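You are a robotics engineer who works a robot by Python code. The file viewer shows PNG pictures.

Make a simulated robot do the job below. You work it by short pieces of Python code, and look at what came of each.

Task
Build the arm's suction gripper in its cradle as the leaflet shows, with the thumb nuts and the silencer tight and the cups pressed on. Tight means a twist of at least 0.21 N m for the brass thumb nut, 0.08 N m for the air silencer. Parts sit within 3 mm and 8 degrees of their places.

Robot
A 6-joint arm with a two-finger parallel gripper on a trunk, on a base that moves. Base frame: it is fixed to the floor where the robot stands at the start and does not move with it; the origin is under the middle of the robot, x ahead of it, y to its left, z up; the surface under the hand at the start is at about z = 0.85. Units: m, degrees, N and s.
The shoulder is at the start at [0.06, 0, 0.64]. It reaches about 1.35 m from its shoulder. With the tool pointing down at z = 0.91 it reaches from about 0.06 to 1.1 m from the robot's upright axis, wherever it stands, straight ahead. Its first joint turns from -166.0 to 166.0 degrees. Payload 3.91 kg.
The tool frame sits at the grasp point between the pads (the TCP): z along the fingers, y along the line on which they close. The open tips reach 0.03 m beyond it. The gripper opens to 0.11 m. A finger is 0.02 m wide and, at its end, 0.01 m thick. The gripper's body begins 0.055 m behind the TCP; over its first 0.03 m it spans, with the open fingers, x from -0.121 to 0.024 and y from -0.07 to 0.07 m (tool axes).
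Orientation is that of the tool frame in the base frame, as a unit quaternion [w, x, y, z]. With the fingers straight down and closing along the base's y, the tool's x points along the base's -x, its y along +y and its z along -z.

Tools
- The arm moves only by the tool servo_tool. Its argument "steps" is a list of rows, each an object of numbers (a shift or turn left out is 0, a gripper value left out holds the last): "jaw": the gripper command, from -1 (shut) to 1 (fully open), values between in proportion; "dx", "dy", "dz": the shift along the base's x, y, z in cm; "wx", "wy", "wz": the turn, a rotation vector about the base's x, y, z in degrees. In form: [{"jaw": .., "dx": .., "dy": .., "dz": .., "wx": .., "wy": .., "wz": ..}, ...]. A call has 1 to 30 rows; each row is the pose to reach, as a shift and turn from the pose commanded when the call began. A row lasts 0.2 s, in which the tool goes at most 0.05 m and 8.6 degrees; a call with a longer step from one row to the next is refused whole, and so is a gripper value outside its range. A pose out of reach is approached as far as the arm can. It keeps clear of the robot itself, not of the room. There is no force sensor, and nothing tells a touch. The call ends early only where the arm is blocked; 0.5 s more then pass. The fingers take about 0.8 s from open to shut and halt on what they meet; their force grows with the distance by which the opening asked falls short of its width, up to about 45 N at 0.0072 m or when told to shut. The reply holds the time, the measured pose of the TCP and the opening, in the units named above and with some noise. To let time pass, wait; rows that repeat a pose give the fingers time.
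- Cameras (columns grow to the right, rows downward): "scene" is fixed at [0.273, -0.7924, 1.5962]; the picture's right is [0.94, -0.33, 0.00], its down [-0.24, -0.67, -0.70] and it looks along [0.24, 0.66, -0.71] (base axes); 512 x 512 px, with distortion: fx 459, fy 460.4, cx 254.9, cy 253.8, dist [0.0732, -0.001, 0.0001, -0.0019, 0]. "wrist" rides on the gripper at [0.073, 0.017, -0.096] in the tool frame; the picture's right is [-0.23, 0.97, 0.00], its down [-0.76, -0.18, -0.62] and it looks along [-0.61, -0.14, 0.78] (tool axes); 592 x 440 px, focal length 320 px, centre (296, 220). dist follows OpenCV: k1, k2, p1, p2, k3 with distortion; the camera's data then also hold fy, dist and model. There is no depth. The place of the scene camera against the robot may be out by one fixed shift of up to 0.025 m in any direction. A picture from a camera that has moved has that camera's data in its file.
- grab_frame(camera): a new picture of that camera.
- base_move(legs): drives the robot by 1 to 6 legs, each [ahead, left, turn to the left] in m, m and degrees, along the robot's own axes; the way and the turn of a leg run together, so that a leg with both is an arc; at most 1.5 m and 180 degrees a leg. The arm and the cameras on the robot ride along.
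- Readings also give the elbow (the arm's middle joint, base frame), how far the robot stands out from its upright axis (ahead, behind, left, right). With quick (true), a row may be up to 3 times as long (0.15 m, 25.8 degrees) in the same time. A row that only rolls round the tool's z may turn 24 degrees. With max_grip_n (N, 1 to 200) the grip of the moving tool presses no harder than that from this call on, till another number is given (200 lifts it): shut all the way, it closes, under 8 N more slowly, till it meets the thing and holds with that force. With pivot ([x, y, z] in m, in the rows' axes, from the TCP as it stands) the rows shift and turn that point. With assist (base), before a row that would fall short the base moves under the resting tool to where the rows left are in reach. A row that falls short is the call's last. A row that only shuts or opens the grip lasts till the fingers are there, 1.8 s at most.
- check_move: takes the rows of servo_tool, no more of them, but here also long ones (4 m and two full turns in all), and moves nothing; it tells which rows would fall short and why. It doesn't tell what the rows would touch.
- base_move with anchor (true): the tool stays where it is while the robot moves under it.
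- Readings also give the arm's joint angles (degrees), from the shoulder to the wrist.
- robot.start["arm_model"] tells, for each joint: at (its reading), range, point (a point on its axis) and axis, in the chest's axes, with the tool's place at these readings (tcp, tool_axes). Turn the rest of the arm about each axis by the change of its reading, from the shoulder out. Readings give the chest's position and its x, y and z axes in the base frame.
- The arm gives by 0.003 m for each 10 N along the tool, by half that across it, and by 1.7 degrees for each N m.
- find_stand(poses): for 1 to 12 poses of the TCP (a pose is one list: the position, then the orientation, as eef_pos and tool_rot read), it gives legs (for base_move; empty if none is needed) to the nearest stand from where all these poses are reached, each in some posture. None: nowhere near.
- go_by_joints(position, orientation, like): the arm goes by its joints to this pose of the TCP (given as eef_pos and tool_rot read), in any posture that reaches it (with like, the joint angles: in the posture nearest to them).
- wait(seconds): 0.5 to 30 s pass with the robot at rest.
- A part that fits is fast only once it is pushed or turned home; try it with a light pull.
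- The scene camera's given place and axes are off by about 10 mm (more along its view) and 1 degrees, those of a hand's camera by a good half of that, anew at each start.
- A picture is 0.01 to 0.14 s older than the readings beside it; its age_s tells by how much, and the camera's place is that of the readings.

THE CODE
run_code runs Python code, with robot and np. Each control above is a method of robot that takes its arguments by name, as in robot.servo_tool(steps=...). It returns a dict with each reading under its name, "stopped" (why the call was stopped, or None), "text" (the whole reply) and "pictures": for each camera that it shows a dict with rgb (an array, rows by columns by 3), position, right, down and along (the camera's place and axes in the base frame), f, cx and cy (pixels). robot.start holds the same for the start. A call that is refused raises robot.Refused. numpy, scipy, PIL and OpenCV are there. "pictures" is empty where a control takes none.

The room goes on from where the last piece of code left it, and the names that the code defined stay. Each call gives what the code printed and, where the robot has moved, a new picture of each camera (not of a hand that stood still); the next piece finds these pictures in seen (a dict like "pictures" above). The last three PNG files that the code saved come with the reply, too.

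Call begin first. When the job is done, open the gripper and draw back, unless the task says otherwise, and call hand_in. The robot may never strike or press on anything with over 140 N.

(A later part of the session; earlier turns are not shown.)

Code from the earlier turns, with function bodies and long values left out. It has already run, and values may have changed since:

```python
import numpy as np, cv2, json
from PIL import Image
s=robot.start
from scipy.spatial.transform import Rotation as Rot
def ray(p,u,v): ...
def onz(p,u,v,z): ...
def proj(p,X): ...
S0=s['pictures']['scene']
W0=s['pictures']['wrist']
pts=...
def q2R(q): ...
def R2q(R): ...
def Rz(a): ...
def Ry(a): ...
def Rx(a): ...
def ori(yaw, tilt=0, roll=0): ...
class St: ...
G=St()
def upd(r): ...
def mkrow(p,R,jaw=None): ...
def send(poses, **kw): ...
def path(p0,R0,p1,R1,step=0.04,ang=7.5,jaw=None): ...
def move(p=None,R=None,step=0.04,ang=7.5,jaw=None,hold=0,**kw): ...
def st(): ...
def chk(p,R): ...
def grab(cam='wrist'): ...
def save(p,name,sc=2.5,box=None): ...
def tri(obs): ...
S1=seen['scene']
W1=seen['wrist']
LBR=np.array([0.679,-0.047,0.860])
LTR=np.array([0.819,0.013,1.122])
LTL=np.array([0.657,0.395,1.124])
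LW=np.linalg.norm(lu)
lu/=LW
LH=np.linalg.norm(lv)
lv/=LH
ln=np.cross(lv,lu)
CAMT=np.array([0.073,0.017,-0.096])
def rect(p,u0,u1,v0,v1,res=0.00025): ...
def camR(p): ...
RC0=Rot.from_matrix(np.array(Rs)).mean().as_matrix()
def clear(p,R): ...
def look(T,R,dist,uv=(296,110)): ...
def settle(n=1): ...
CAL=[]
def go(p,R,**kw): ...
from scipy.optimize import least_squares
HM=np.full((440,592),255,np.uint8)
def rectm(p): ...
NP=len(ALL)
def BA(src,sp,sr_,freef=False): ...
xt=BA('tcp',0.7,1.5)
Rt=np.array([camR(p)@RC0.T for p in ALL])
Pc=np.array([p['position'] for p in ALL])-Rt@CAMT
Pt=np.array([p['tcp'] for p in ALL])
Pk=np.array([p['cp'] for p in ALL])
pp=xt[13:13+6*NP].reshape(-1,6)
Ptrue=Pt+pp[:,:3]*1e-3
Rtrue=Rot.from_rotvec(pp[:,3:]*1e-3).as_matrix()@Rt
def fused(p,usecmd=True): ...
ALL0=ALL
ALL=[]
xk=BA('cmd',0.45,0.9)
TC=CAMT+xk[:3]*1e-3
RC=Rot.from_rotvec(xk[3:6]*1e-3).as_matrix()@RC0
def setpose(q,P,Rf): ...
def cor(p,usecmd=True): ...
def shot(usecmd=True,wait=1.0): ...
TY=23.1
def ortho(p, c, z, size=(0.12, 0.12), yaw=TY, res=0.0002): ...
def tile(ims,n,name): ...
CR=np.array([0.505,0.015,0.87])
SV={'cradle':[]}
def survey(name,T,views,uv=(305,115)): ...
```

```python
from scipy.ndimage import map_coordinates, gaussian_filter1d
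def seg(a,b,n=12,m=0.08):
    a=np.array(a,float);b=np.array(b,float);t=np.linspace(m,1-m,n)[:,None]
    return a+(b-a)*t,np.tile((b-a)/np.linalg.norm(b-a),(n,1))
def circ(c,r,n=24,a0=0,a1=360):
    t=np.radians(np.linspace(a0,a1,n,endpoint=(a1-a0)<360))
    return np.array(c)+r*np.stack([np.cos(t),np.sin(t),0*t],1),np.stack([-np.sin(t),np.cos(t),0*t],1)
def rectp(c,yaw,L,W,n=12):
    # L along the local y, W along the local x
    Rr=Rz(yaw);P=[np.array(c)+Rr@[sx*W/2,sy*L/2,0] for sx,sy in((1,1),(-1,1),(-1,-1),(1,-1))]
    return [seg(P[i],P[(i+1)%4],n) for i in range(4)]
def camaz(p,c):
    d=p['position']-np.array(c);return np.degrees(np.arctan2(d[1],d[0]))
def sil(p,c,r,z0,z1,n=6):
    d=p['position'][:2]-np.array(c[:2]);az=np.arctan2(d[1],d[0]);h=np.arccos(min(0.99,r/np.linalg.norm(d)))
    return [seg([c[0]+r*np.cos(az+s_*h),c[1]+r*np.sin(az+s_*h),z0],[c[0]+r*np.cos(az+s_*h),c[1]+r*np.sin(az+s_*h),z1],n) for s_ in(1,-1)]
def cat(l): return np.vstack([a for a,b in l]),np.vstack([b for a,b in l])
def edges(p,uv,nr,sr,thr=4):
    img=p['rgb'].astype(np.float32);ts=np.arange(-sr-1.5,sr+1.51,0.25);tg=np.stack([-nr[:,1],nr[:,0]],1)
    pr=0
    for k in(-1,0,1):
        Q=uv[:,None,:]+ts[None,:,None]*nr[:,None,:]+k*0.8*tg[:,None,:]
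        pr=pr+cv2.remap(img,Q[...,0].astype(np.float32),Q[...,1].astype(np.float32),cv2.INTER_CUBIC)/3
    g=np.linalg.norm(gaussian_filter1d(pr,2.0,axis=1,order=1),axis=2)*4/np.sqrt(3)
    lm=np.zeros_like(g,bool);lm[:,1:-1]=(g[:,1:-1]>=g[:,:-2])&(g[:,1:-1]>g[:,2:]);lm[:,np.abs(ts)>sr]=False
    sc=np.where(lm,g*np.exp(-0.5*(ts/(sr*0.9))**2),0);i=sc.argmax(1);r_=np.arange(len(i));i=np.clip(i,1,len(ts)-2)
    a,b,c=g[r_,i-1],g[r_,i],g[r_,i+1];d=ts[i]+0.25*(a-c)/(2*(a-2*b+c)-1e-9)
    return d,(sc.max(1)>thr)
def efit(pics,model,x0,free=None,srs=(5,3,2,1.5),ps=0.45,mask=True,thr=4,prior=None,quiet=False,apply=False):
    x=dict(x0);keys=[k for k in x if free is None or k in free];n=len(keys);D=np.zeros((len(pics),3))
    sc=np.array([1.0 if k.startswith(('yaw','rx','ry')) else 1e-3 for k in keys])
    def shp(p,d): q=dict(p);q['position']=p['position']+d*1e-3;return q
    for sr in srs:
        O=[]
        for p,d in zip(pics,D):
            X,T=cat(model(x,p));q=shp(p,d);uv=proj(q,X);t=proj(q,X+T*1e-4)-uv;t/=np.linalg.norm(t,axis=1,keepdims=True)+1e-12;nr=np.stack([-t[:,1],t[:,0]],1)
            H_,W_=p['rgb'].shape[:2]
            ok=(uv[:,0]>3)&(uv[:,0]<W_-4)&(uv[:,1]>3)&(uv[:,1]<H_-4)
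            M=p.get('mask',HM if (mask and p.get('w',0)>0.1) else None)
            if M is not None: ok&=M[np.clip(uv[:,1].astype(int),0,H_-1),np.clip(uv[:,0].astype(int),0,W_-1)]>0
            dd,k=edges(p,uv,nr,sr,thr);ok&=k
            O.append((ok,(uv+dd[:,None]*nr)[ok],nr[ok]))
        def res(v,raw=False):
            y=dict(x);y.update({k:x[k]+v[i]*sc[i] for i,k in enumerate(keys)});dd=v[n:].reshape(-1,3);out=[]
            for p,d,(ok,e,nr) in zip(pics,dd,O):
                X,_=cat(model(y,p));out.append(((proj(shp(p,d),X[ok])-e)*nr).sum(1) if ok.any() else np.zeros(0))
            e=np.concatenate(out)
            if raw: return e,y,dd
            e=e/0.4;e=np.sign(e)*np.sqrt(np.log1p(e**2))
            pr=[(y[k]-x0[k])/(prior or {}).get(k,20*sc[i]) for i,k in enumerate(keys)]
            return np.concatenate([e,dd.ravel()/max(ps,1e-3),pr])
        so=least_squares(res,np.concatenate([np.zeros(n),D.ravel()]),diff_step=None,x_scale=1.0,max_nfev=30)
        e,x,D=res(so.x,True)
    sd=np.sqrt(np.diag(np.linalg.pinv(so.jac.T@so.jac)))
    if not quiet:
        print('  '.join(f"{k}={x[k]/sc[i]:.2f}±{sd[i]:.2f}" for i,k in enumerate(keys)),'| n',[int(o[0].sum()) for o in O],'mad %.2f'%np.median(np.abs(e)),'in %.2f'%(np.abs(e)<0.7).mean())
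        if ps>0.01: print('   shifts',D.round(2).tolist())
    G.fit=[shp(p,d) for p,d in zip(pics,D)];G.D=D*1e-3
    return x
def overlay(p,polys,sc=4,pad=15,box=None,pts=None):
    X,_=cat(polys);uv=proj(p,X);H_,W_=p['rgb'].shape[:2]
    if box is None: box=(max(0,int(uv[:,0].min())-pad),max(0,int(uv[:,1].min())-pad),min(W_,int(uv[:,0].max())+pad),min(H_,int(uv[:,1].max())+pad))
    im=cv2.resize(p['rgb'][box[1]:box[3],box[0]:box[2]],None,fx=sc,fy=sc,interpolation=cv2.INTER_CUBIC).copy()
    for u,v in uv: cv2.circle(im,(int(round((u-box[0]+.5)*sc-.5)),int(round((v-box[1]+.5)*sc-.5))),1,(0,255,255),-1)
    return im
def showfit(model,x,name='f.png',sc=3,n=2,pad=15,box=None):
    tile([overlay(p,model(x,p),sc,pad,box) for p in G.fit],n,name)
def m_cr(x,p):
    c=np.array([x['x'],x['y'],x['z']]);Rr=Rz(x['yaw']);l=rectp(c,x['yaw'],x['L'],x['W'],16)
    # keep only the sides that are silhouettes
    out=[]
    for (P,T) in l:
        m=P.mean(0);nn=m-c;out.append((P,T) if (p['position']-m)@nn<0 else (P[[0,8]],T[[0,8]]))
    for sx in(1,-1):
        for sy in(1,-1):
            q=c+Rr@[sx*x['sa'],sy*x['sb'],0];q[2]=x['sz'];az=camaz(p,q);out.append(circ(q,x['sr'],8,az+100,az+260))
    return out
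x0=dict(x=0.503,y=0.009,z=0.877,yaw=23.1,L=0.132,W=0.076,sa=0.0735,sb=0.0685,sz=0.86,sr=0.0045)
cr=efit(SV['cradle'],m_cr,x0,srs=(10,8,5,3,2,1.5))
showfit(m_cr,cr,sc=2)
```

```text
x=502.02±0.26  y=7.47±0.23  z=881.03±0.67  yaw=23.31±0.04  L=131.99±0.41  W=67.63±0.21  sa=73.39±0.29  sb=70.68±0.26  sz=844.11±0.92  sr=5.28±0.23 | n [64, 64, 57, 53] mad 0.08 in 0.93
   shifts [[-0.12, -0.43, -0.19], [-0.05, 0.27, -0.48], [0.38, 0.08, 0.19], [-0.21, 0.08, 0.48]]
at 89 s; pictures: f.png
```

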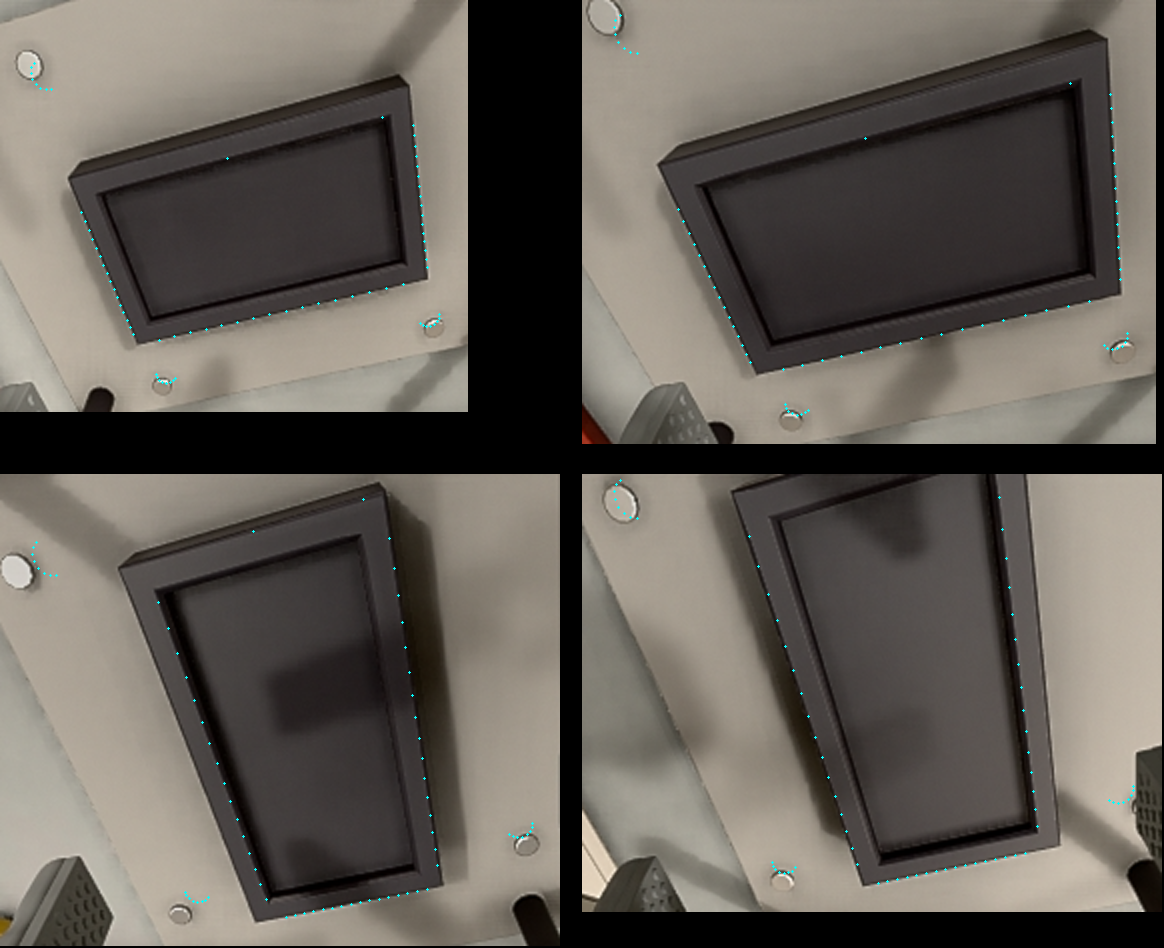

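```python
x0=dict(x=0.4982,y=0.0058,z=0.881,yaw=23.3,L=0.132,W=0.076,sa=0.076,sb=0.071,sz=0.857,sr=0.0045)
cr=efit(SV['cradle'],m_cr,x0,srs=(4,3,2,1.5))
showfit(m_cr,cr,sc=2)
```

```text
x=498.54±0.26  y=5.98±0.23  z=880.98±0.67  yaw=23.23±0.03  L=132.05±0.40  W=75.31±0.23  sa=75.53±0.24  sb=70.21±0.22  sz=860.21±0.77  sr=4.35±0.10 | n [74, 72, 74, 63] mad 0.09 in 0.93
   shifts [[-0.26, -0.5, -0.05], [-0.04, 0.28, -0.47], [0.48, -0.01, 0.1], [-0.19, 0.23, 0.42]]
at 89 s; pictures: f.png
```

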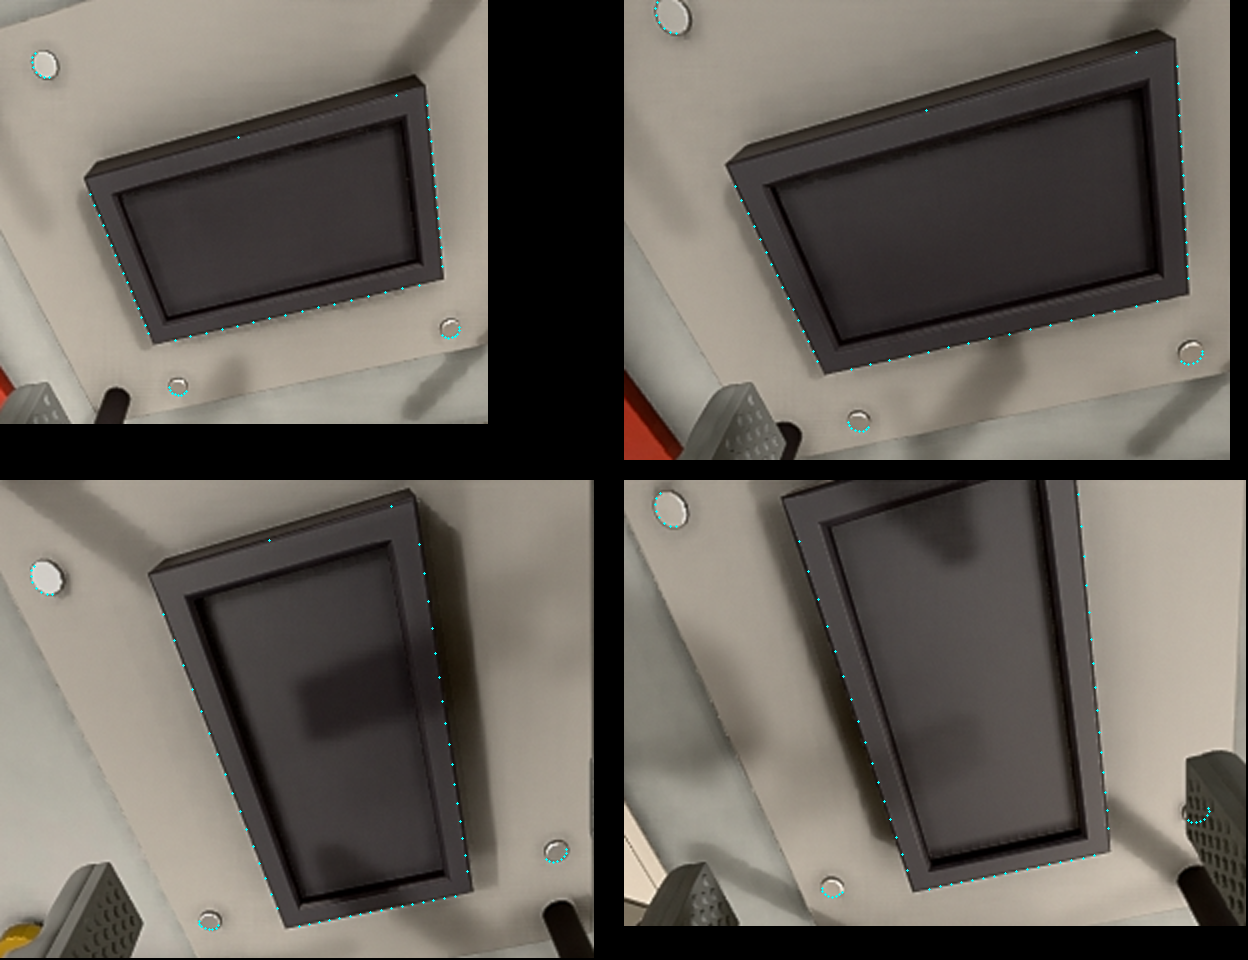

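```python
TY=23.23; A_=Rz(TY)[:,0]; B_=Rz(TY)[:,1]; C0=np.array([cr['x'],cr['y'],0.])
def ab(X): d=np.array(X)[:2]-C0[:2]; return np.array([d@A_[:2],d@B_[:2]]).round(4)
def cw(a,b,z): return C0+a*A_+b*B_+np.array([0,0,z])
for u,v in((1535,680),(1060,435),(650,232),(1215,1520),(92,452)): print(ab(onz(S0,u/3,v/3,0.853)))
for u,v in((135,443),(1200,200),(0,482),(460,372)): print('w',ab(onz(W1,u/2.5,v/2.5,0.853)))
for k,(u,v) in pts.items(): print(k,ab(onz(S0,u/3-.33,v/3-.33,0.865)),end='; ')
print(ab(LBR),ab(LTR),ab(LTL))
tile([ortho(p,C0,0.881,(0.15,0.09),res=0.0002) for p in G.fit],2,'o.png')
```

```text
[ 0.4857 -0.4518]
[0.4963 0.0285]
[0.4827 0.6439]
[-0.2117 -0.6304]
[-0.211   0.6308]
w [ 0.4689 -0.6292]
w [0.4734 0.427 ]
w [ 0.4832 -0.8167]
w [ 0.4757 -0.2632]
blue [0.0148 0.3499]; nutA [-0.1688  0.3826]; filter [-0.1502  0.2844]; red1a [-0.1315  0.1789]; red1b [0.0525 0.176 ]; spA [-0.1586  0.0824]; nutB [-0.1567 -0.069 ]; spB [-0.1752 -0.1986]; red2a [-0.044  -0.1799]; red2b [ 0.1416 -0.1795]; cradle [0.0081 0.0002]; nutC [ 0.2312 -0.2197]; spC [ 0.3865 -0.2355]; spD [ 0.3331 -0.2967]; plate [ 0.2279 -0.3377]; white [ 0.2301 -0.4683]; nutD [-0.03   -0.4456]; yellow [-0.1644 -0.4579]; beam [-0.0058 -0.534 ]; cup1 [ 0.1047 -0.2493]; cup4 [ 0.1066 -0.4352]; leafL [0.1594 0.303 ]; leafR [ 0.152  -0.1197]; tblc [-0.2167 -0.6301]; tbl2 [-0.216   0.6124]; [ 0.1449 -0.1199] [ 0.2973 -0.1199] [0.2991 0.295 ]
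at 89 s; pictures: o.png
```

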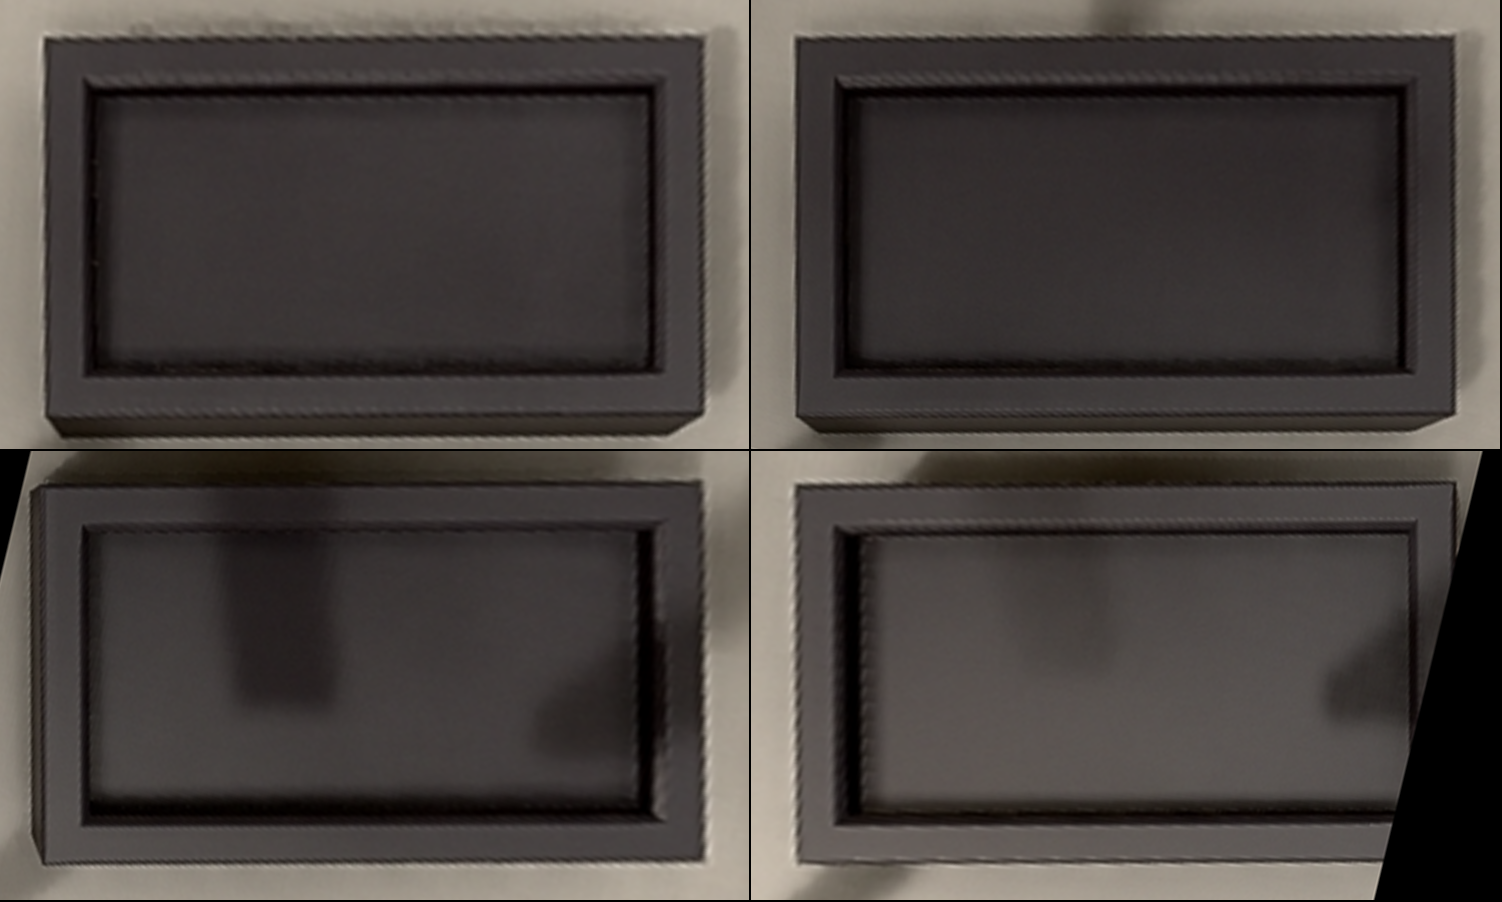

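```python
AM=s['arm_model'];JI=[0,1,3,4,5,6]
def fk(j):
    R=np.eye(3);t=np.zeros(3);P=[]
    for i in JI:
        pt=np.array(AM['point'][i]);ax=np.array(AM['axis'][i]);ax/=np.linalg.norm(ax)
        P.append(R@pt+t)
        Ri=Rot.from_rotvec(ax*np.radians(j[i]-AM['at'][i])).as_matrix();t=t+R@(pt-Ri@pt);R=R@Ri
    ch=np.array(G.last['chest position']);CA=np.array(G.last['chest axes']).T
    return ch+CA@(R@np.array(AM['tcp'])+t),CA@R@np.array(AM['tool_axes']).T,[ch+CA@q for q in P]
def ik(p,R,j0=None):
    j=np.array(G.j if j0 is None else j0,float)
    def f(v):
        jj=j.copy();jj[JI]=v;a,b,_=fk(jj);return np.concatenate([(a-p)*10,Rot.from_matrix(b@R.T).as_rotvec()])
    so=least_squares(f,j[JI],max_nfev=20);j[JI]=so.x;return j,np.abs(so.fun).max()
print(fk(G.j)[0],G.mp)
def boxpts(x0,x1,y0,y1,z0,z1,d=0.025):
    return np.array([[x,y,z] for x in np.linspace(x0,x1,int((x1-x0)/d)+2) for y in np.linspace(y0,y1,int((y1-y0)/d)+2) for z in np.linspace(z0,z1,int((z1-z0)/d)+2)])
HP=np.vstack([boxpts(-.012,.012,-.075,.075,-.05,.03),boxpts(-.035,.035,-.075,.075,-.15,-.055),boxpts(-.135,-.03,-.07,.07,-.19,-.055),boxpts(.03,.11,-.01,.05,-.14,-.08)])
def dleaf(X):
    d=X-LTL;u=d@lu;v=d@lv;n=d@ln
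    du=np.maximum(0,np.maximum(-u,u-LW));dv=np.maximum(0,np.maximum(-v,v-LH));return np.sqrt(du**2+dv**2+n**2)
def dwall(X): return 0.47-(X-C0)@A_
def clear(p,R,arm=False,j0=None):
    X=np.array(p)+HP@R.T;c=min(dleaf(X).min(),dwall(X).min())
    if not arm: return c,X[:,2].min()
    j,e=ik(np.array(p),R,j0);_,_,P=fk(j)
    F=P[3]+(P[4]-P[3])*np.linspace(-.4,1,20)[:,None]
    return round(c,3),round(min(dleaf(F).min(),dwall(F).min())-0.07,3),j.round(0),round(e,3)
def go(p,R=None,mc=0.025,**kw):
    R=G.R if R is None else R
    ps=path(G.p,G.R,p,R,0.03,8);j=None
    for a,b,_ in ps:
        c,ca,j,e=clear(a,b,True,j)
        assert c>mc and ca>0.01 and abs(j[6])<171 and e<0.01,(a,c,ca,j,e)
    return move(p,R,**kw)
for k,a,b,y in(('plate',0.22,-0.34,-67),('plate',0.22,-0.34,23),('nutC',0.222,-0.22,-67),('spC',0.375,-0.236,-67),('spD',0.322,-0.297,-67),('white',0.22,-0.468,-20),('nutA',-0.17,0.38,23),('blue',0.01,0.35,90),('beam',-0.01,-0.534,-67)):
    print(k,clear(cw(a,b,0.885),ori(y),True))
```

```text
[0.5054 0.0166 0.9848] [0.508  0.0158 0.9826]
plate (np.float64(0.111), np.float64(0.134), array([16., 22.,  0., 82.,  0., 76., 51.]), np.float64(0.0))
plate (np.float64(0.115), np.float64(0.134), array([ 16.,  22.,   0.,  82.,   0.,  76., -39.]), np.float64(0.0))
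nutC (np.float64(0.003), np.float64(0.042), array([ 9., 15.,  0., 91.,  0., 74., 58.]), np.float64(0.0))
spC (np.float64(0.02), np.float64(-0.007), array([ 4., 30.,  0., 70.,  0., 81., 63.]), np.float64(0.0))
spD (np.float64(0.073), np.float64(0.058), array([ 9., 28.,  0., 73.,  0., 80., 58.]), np.float64(0.0))
white (np.float64(0.104), np.float64(0.18), array([22., 31.,  0., 68.,  0., 82., -2.]), np.float64(0.0))
nutA (np.float64(0.198), np.float64(0.327), array([-65., -26.,   0., 132.,   0.,  74.,  42.]), np.float64(0.0))
blue (np.float64(0.072), np.float64(0.169), array([-47., -12.,   0., 122.,   0.,  70., -43.]), np.float64(0.0))
beam (np.float64(0.338), np.float64(0.362), array([37., 22.,  0., 82.,  0., 76., 30.]), np.float64(0.0))
at 89 s; pictures: none, as the robot has not moved
```

```python
go(cw(0,-0.1,1.04),ori(23)); go(cw(0.15,-0.33,1.03),ori(23))
survey('plate',cw(0.22,-0.338,0.87),((23,0.21),(-30,0.21),(-80,0.21)))
tile([cv2.resize(p['rgb'][:330],None,fx=1.35,fy=1.35,interpolation=cv2.INTER_CUBIC) for p in SV['plate']],2,'m.png')
tile([ortho(p,cw(0.22,-0.338,0),0.865,(0.16,0.12),res=0.0002) for p in SV['plate']],2,'o.png')
```

```text
at 103 s; pictures: scene, wrist, m.png, o.png
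```

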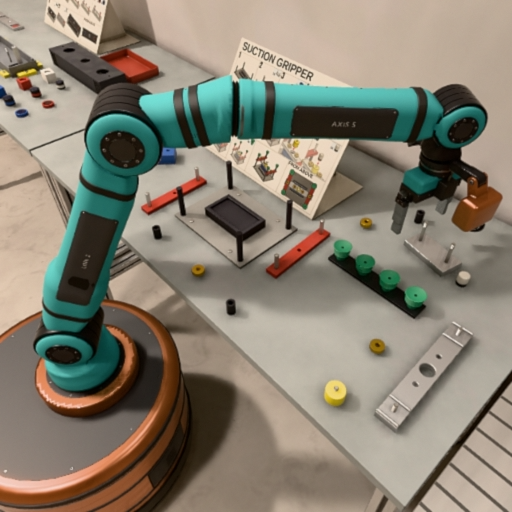

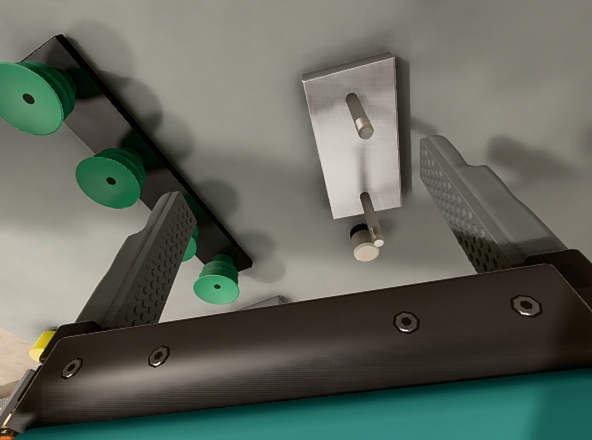

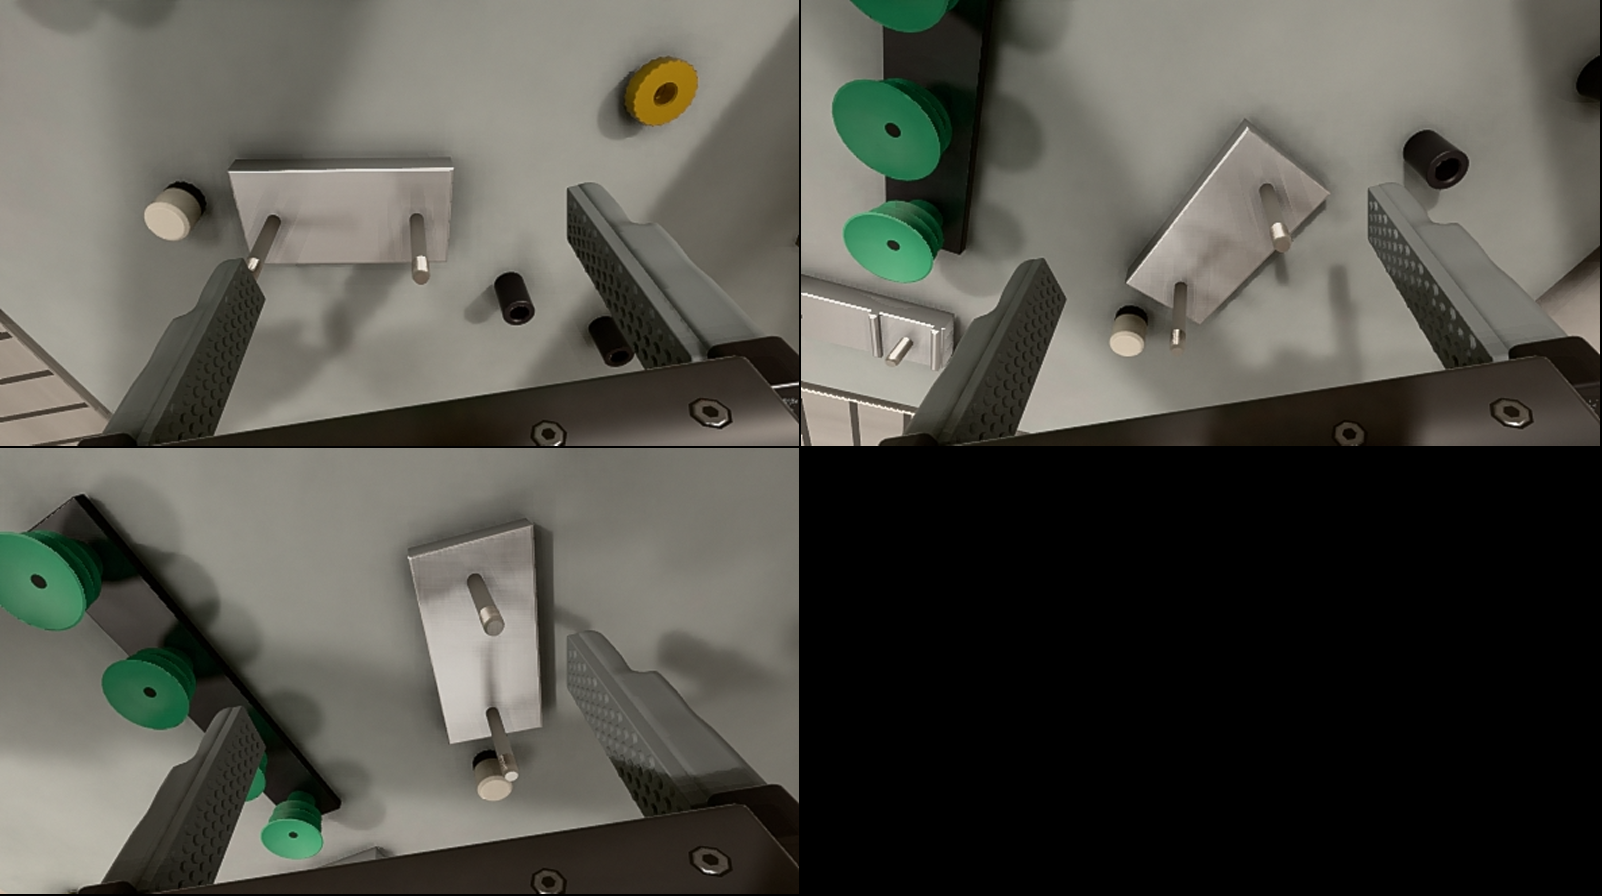

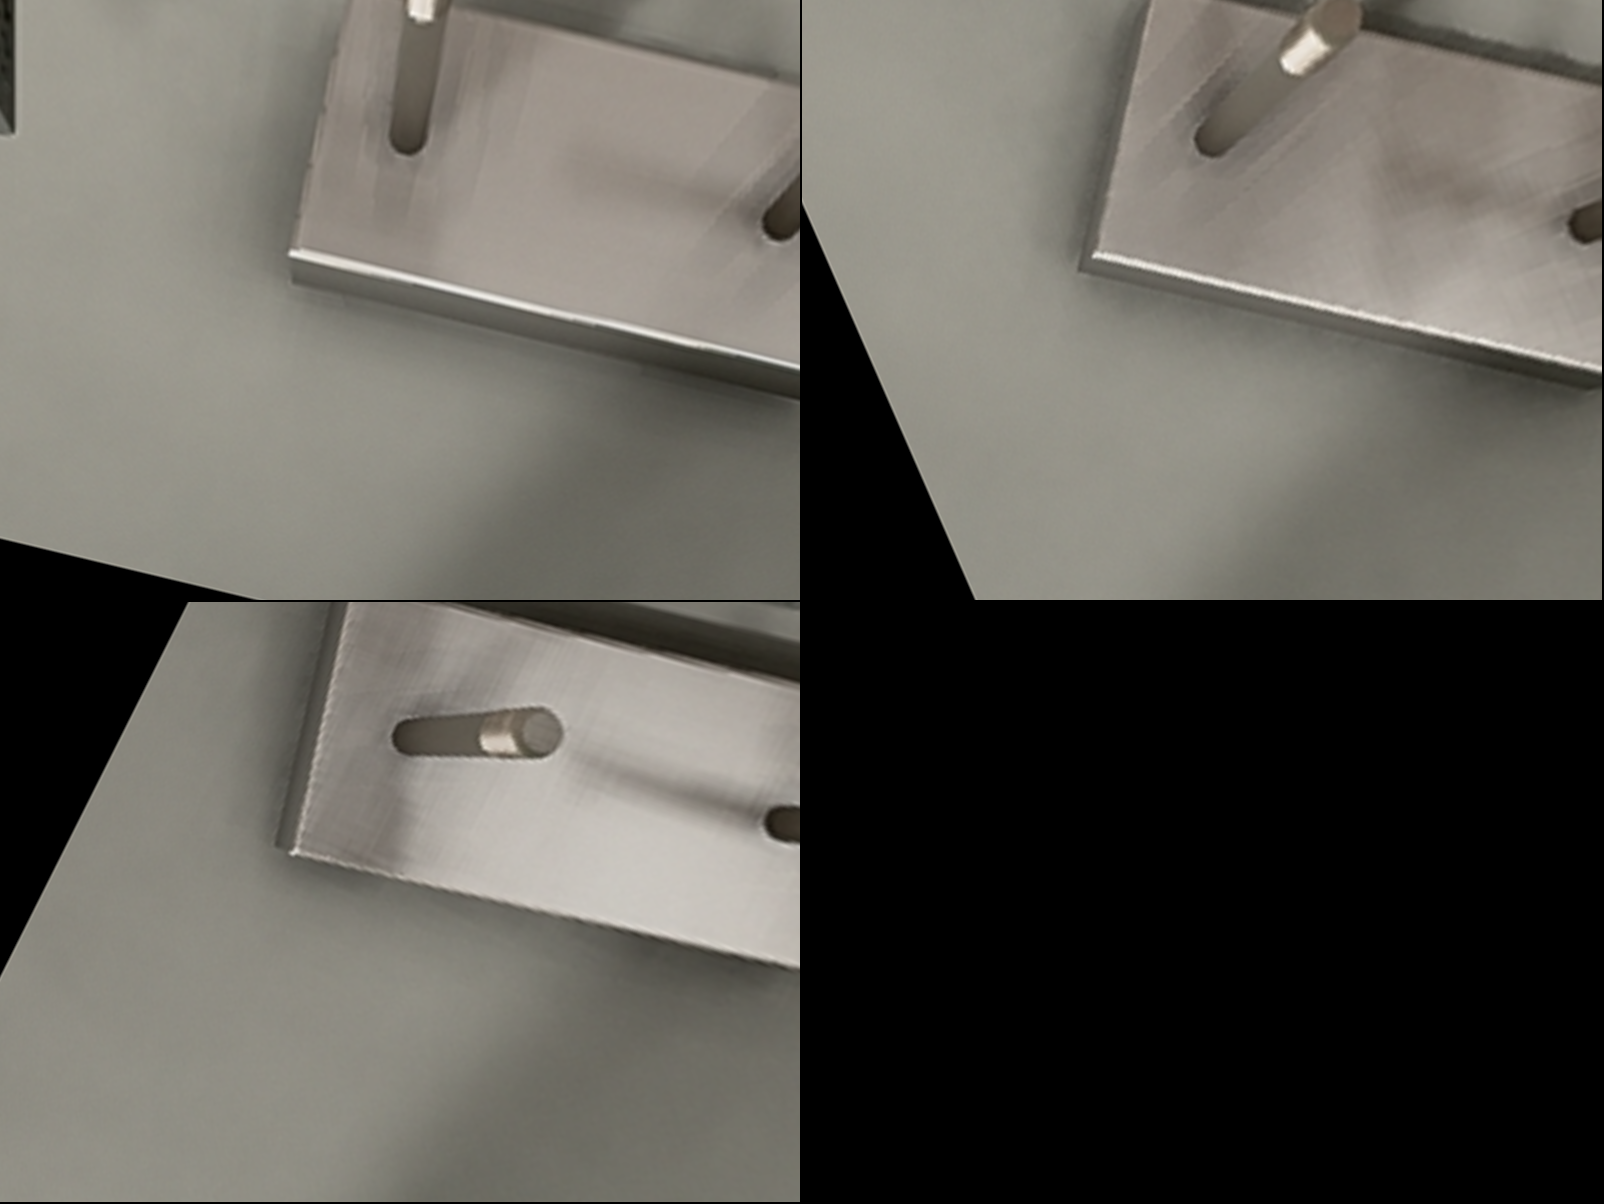

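```python
for p in SV['plate']: print(p['P'].round(4),ab(p['P']),p['cp'])
S2=seen['scene']
box=(340,170,500,330)
tile([cv2.resize(q['rgb'][box[1]:box[3],box[0]:box[2]],None,fx=4.5,fy=4.5,interpolation=cv2.INTER_CUBIC) for q in (S1,S2)],2,'m.png')
W0c=dict(W0);W0c.update(tcp=np.array(s['eef_pos']),R=q2R(s['tool_rot']),cp=np.array(s['eef_pos']));W0c=cor(W0c,False)
tile([ortho(p,cw(0.22,-0.338,0),0.865,(0.35,0.3),res=0.0005) for p in (W0c,SV['plate'][0])],2,'o.png')
d=cv2.absdiff(S1['rgb'],S2['rgb']); save(np.clip(d.astype(int)*3,0,255).astype(np.uint8),'d.png',2)
```

```text
[ 0.8362 -0.22    0.9725] [ 0.2211 -0.3409] [ 0.8374 -0.2213  0.9712]
[ 0.8322 -0.2219  0.9725] [ 0.2167 -0.341 ] [ 0.8333 -0.2226  0.9712]
[ 0.8299 -0.2196  0.9723] [ 0.2155 -0.338 ] [ 0.8299 -0.2204  0.9712]
at 103 s; pictures: m.png, o.png, d.png
```

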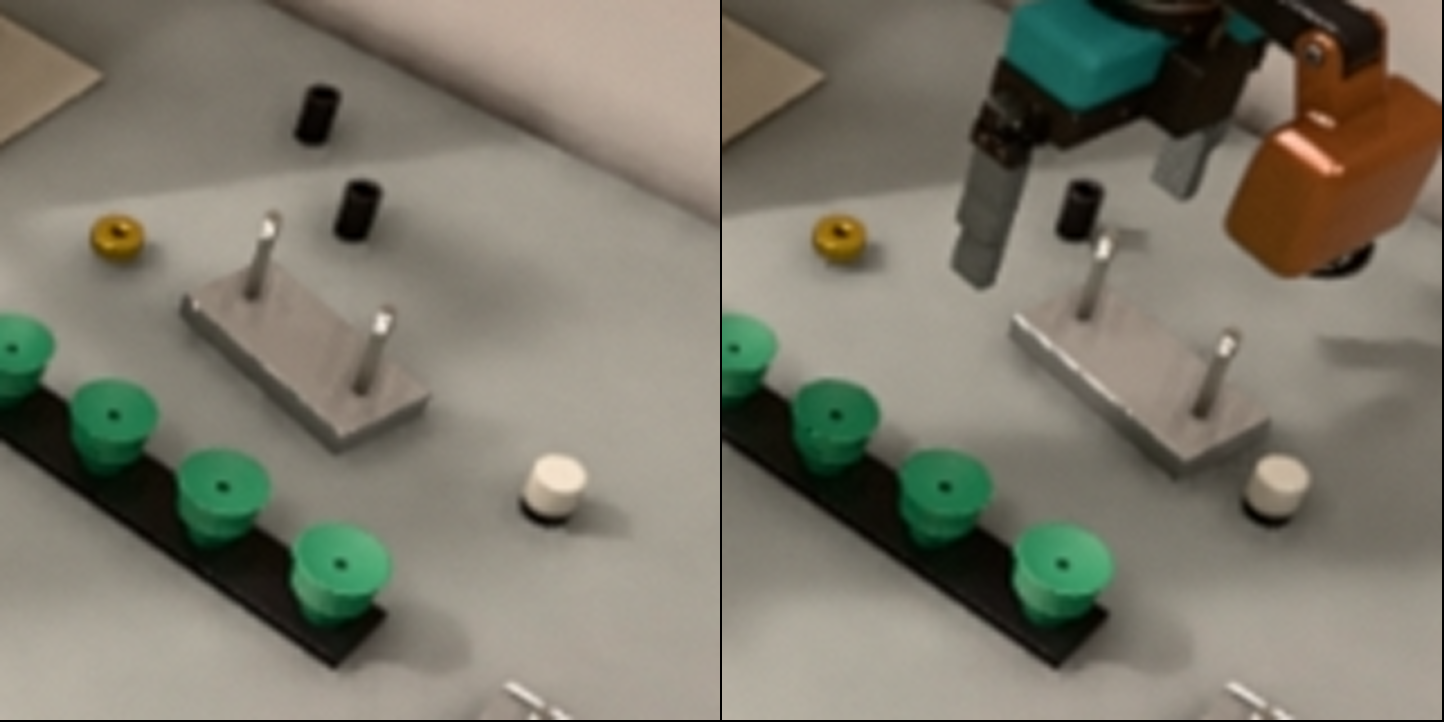

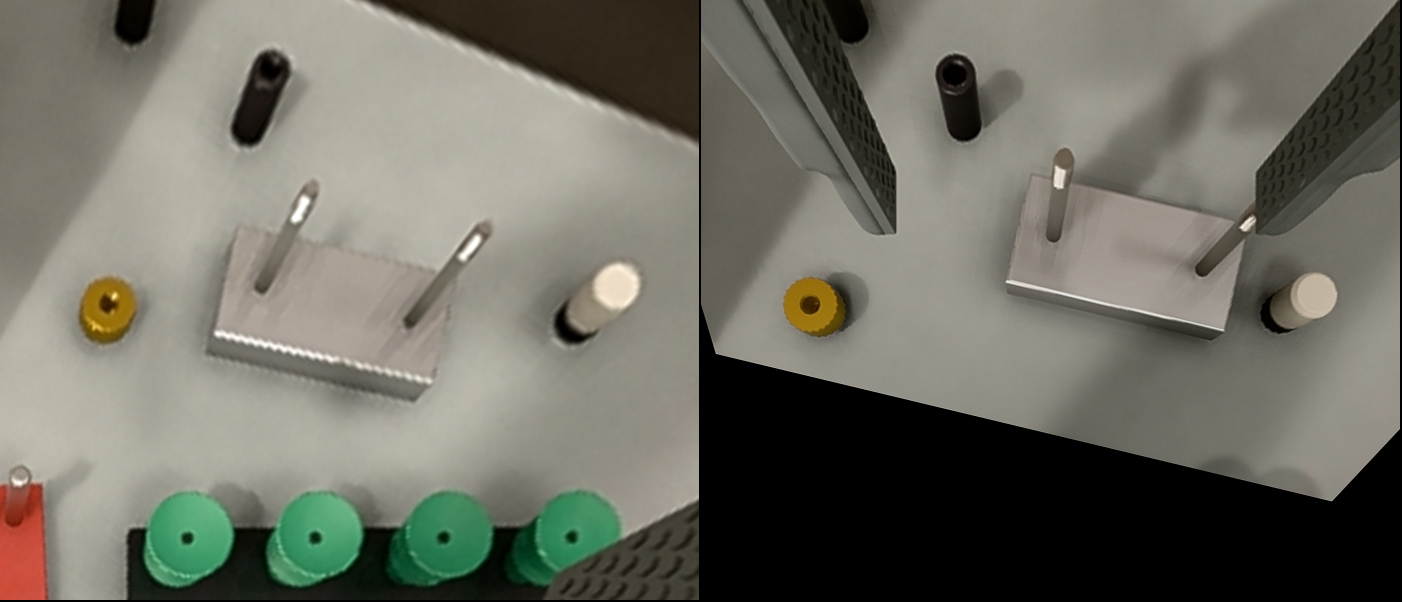

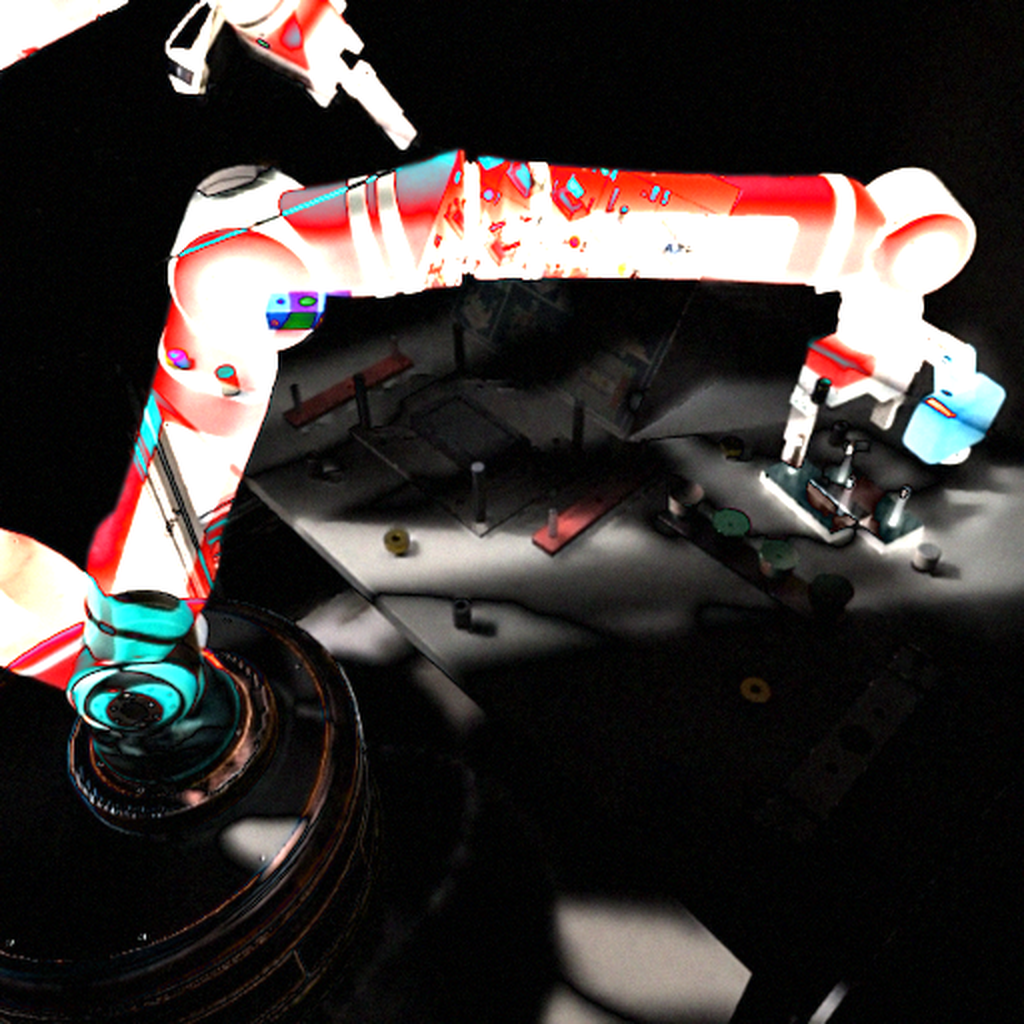

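```python
def boxedges(p,c,yaw,L,W,zt,zb,n=12,bev=0.0,neartop=False):
    out=[];ct=np.array([c[0],c[1],zt]);cb=np.array([c[0],c[1],zb])
    for (P,T),(Pb,Tb) in zip(rectp(ct,yaw,L,W,n),rectp(cb,yaw,L,W,n)):
        m=P.mean(0);nn=m-ct;nn/=np.linalg.norm(nn)
        if (p['position']-m)@nn<0: out.append((P-nn*bev*0.3-[0,0,bev*0.3],T))
        else:
            out.append((Pb,Tb))
            if neartop: out.append((P,T))
    return out
def stud(p,q,r,z0,z1,base=True,top=True,n=6,m=0.002):
    az=camaz(p,q);out=sil(p,q,r,z0+m,z1-m,n)
    if base: out.append(circ([q[0],q[1],z0],r,5,az-60,az+60))
    if top: out.append(circ([q[0],q[1],z1],r,5,az+130,az+230))
    return out
def m_pl(x,p):
    c=np.array([x['x'],x['y'],0]);Rr=Rz(x['yaw'])
    out=boxedges(p,c,x['yaw'],x['L'],x['W'],x['z'],x['z']-x['T'])
    for sg in(1,-1): out+=stud(p,c+Rr@[0,sg*x['s'],0],x['r'],x['z'],x['z']+x['H'])
    return out
c=cw(0.2444,-0.377,0)
x0=dict(x=c[0],y=c[1],z=0.865,yaw=23.1-12.6,L=0.110,W=0.054,T=0.012,s=0.038,r=0.004,H=0.052)
pl_=efit(SV['plate'],m_pl,x0,srs=(4,3,2,1.5))
showfit(m_pl,pl_,sc=4)
```

```text
x=871.54±0.49  y=-244.36±0.41  z=864.72±1.08  yaw=10.23±0.05  L=111.57±0.58  W=55.34±0.31  T=1.46±0.37  s=38.33±0.20  r=3.70±0.04  H=53.68±0.34 | n [82, 80, 90] mad 0.18 in 0.93
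   shifts [[-0.19, -0.25, 0.38], [0.54, 0.25, -0.52], [-0.34, 0.0, 0.14]]
at 103 s; pictures: f.png
```

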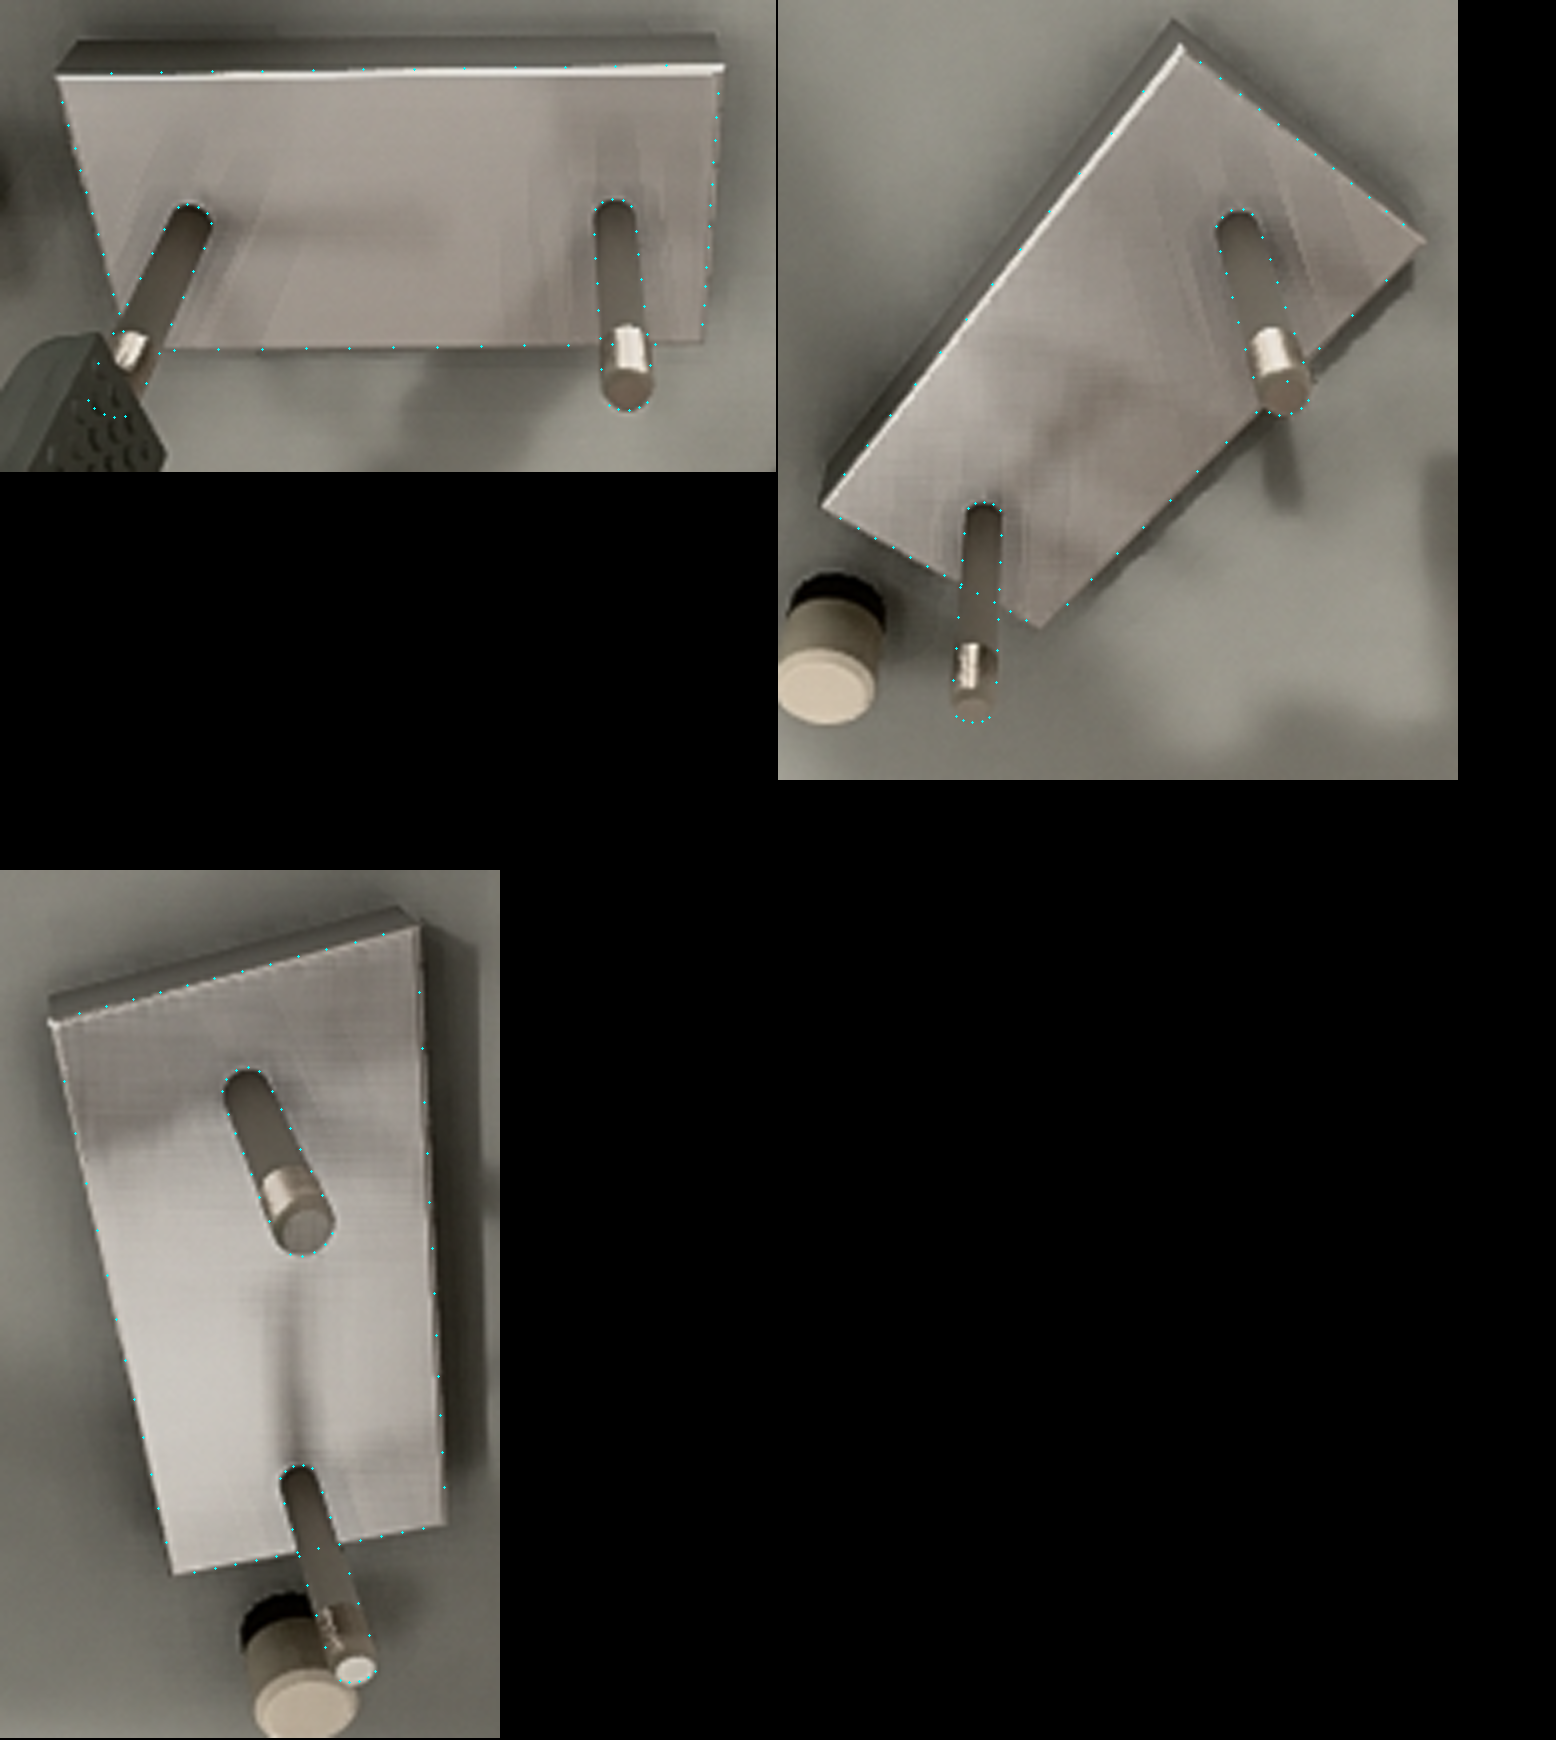

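```python
def m_pl(x,p):
    c=np.array([x['x'],x['y'],0]);Rr=Rz(x['yaw'])
    out=boxedges(p,c,x['yaw'],x['L'],x['W'],x['z'],x['z']-x['T'],neartop=True)
    for sg in(1,-1): out+=stud(p,c+Rr@[0,sg*x['s'],0],x['r'],x['z'],x['z']+x['H'])
    return out
x0=dict(pl_);x0['T']=0.013
pl_=efit(SV['plate'],m_pl,x0,srs=(2.5,2,1.5),thr=2)
def jaw(v,n=5,**kw):
    G.jaw=v;return send([(G.p,G.R,v)]*n,**kw)
def jw(w): return float(np.clip(w/0.11*2-1,-1,1))
go(cw(0.244,-0.377,0.975),ori(10.23-90))
FP=[]
for w in(0.11,0.08,0.055,0.03,0.015,0.0):
    jaw(jw(w));FP.append(shot());print(w,G.w)
jaw(1)
tile([cv2.resize(p['rgb'][110:330,140:470],None,fx=2.3,fy=2.3,interpolation=cv2.INTER_CUBIC) for p in FP],2,'m.png')
```

```text
x=871.56±0.49  y=-244.38±0.41  z=864.25±1.07  yaw=10.23±0.05  L=112.15±0.57  W=55.83±0.29  T=15.45±0.24  s=38.36±0.20  r=3.68±0.04  H=54.18±0.32 | n [94, 111, 103] mad 0.20 in 0.94
   shifts [[-0.2, -0.27, 0.43], [0.62, 0.19, -0.66], [-0.41, 0.09, 0.23]]
0.11 0.1103
0.08 0.0799
0.055 0.055
0.03 0.0299
0.015 0.015
0.0 0.0
at 120 s; pictures: scene, wrist, m.png
```

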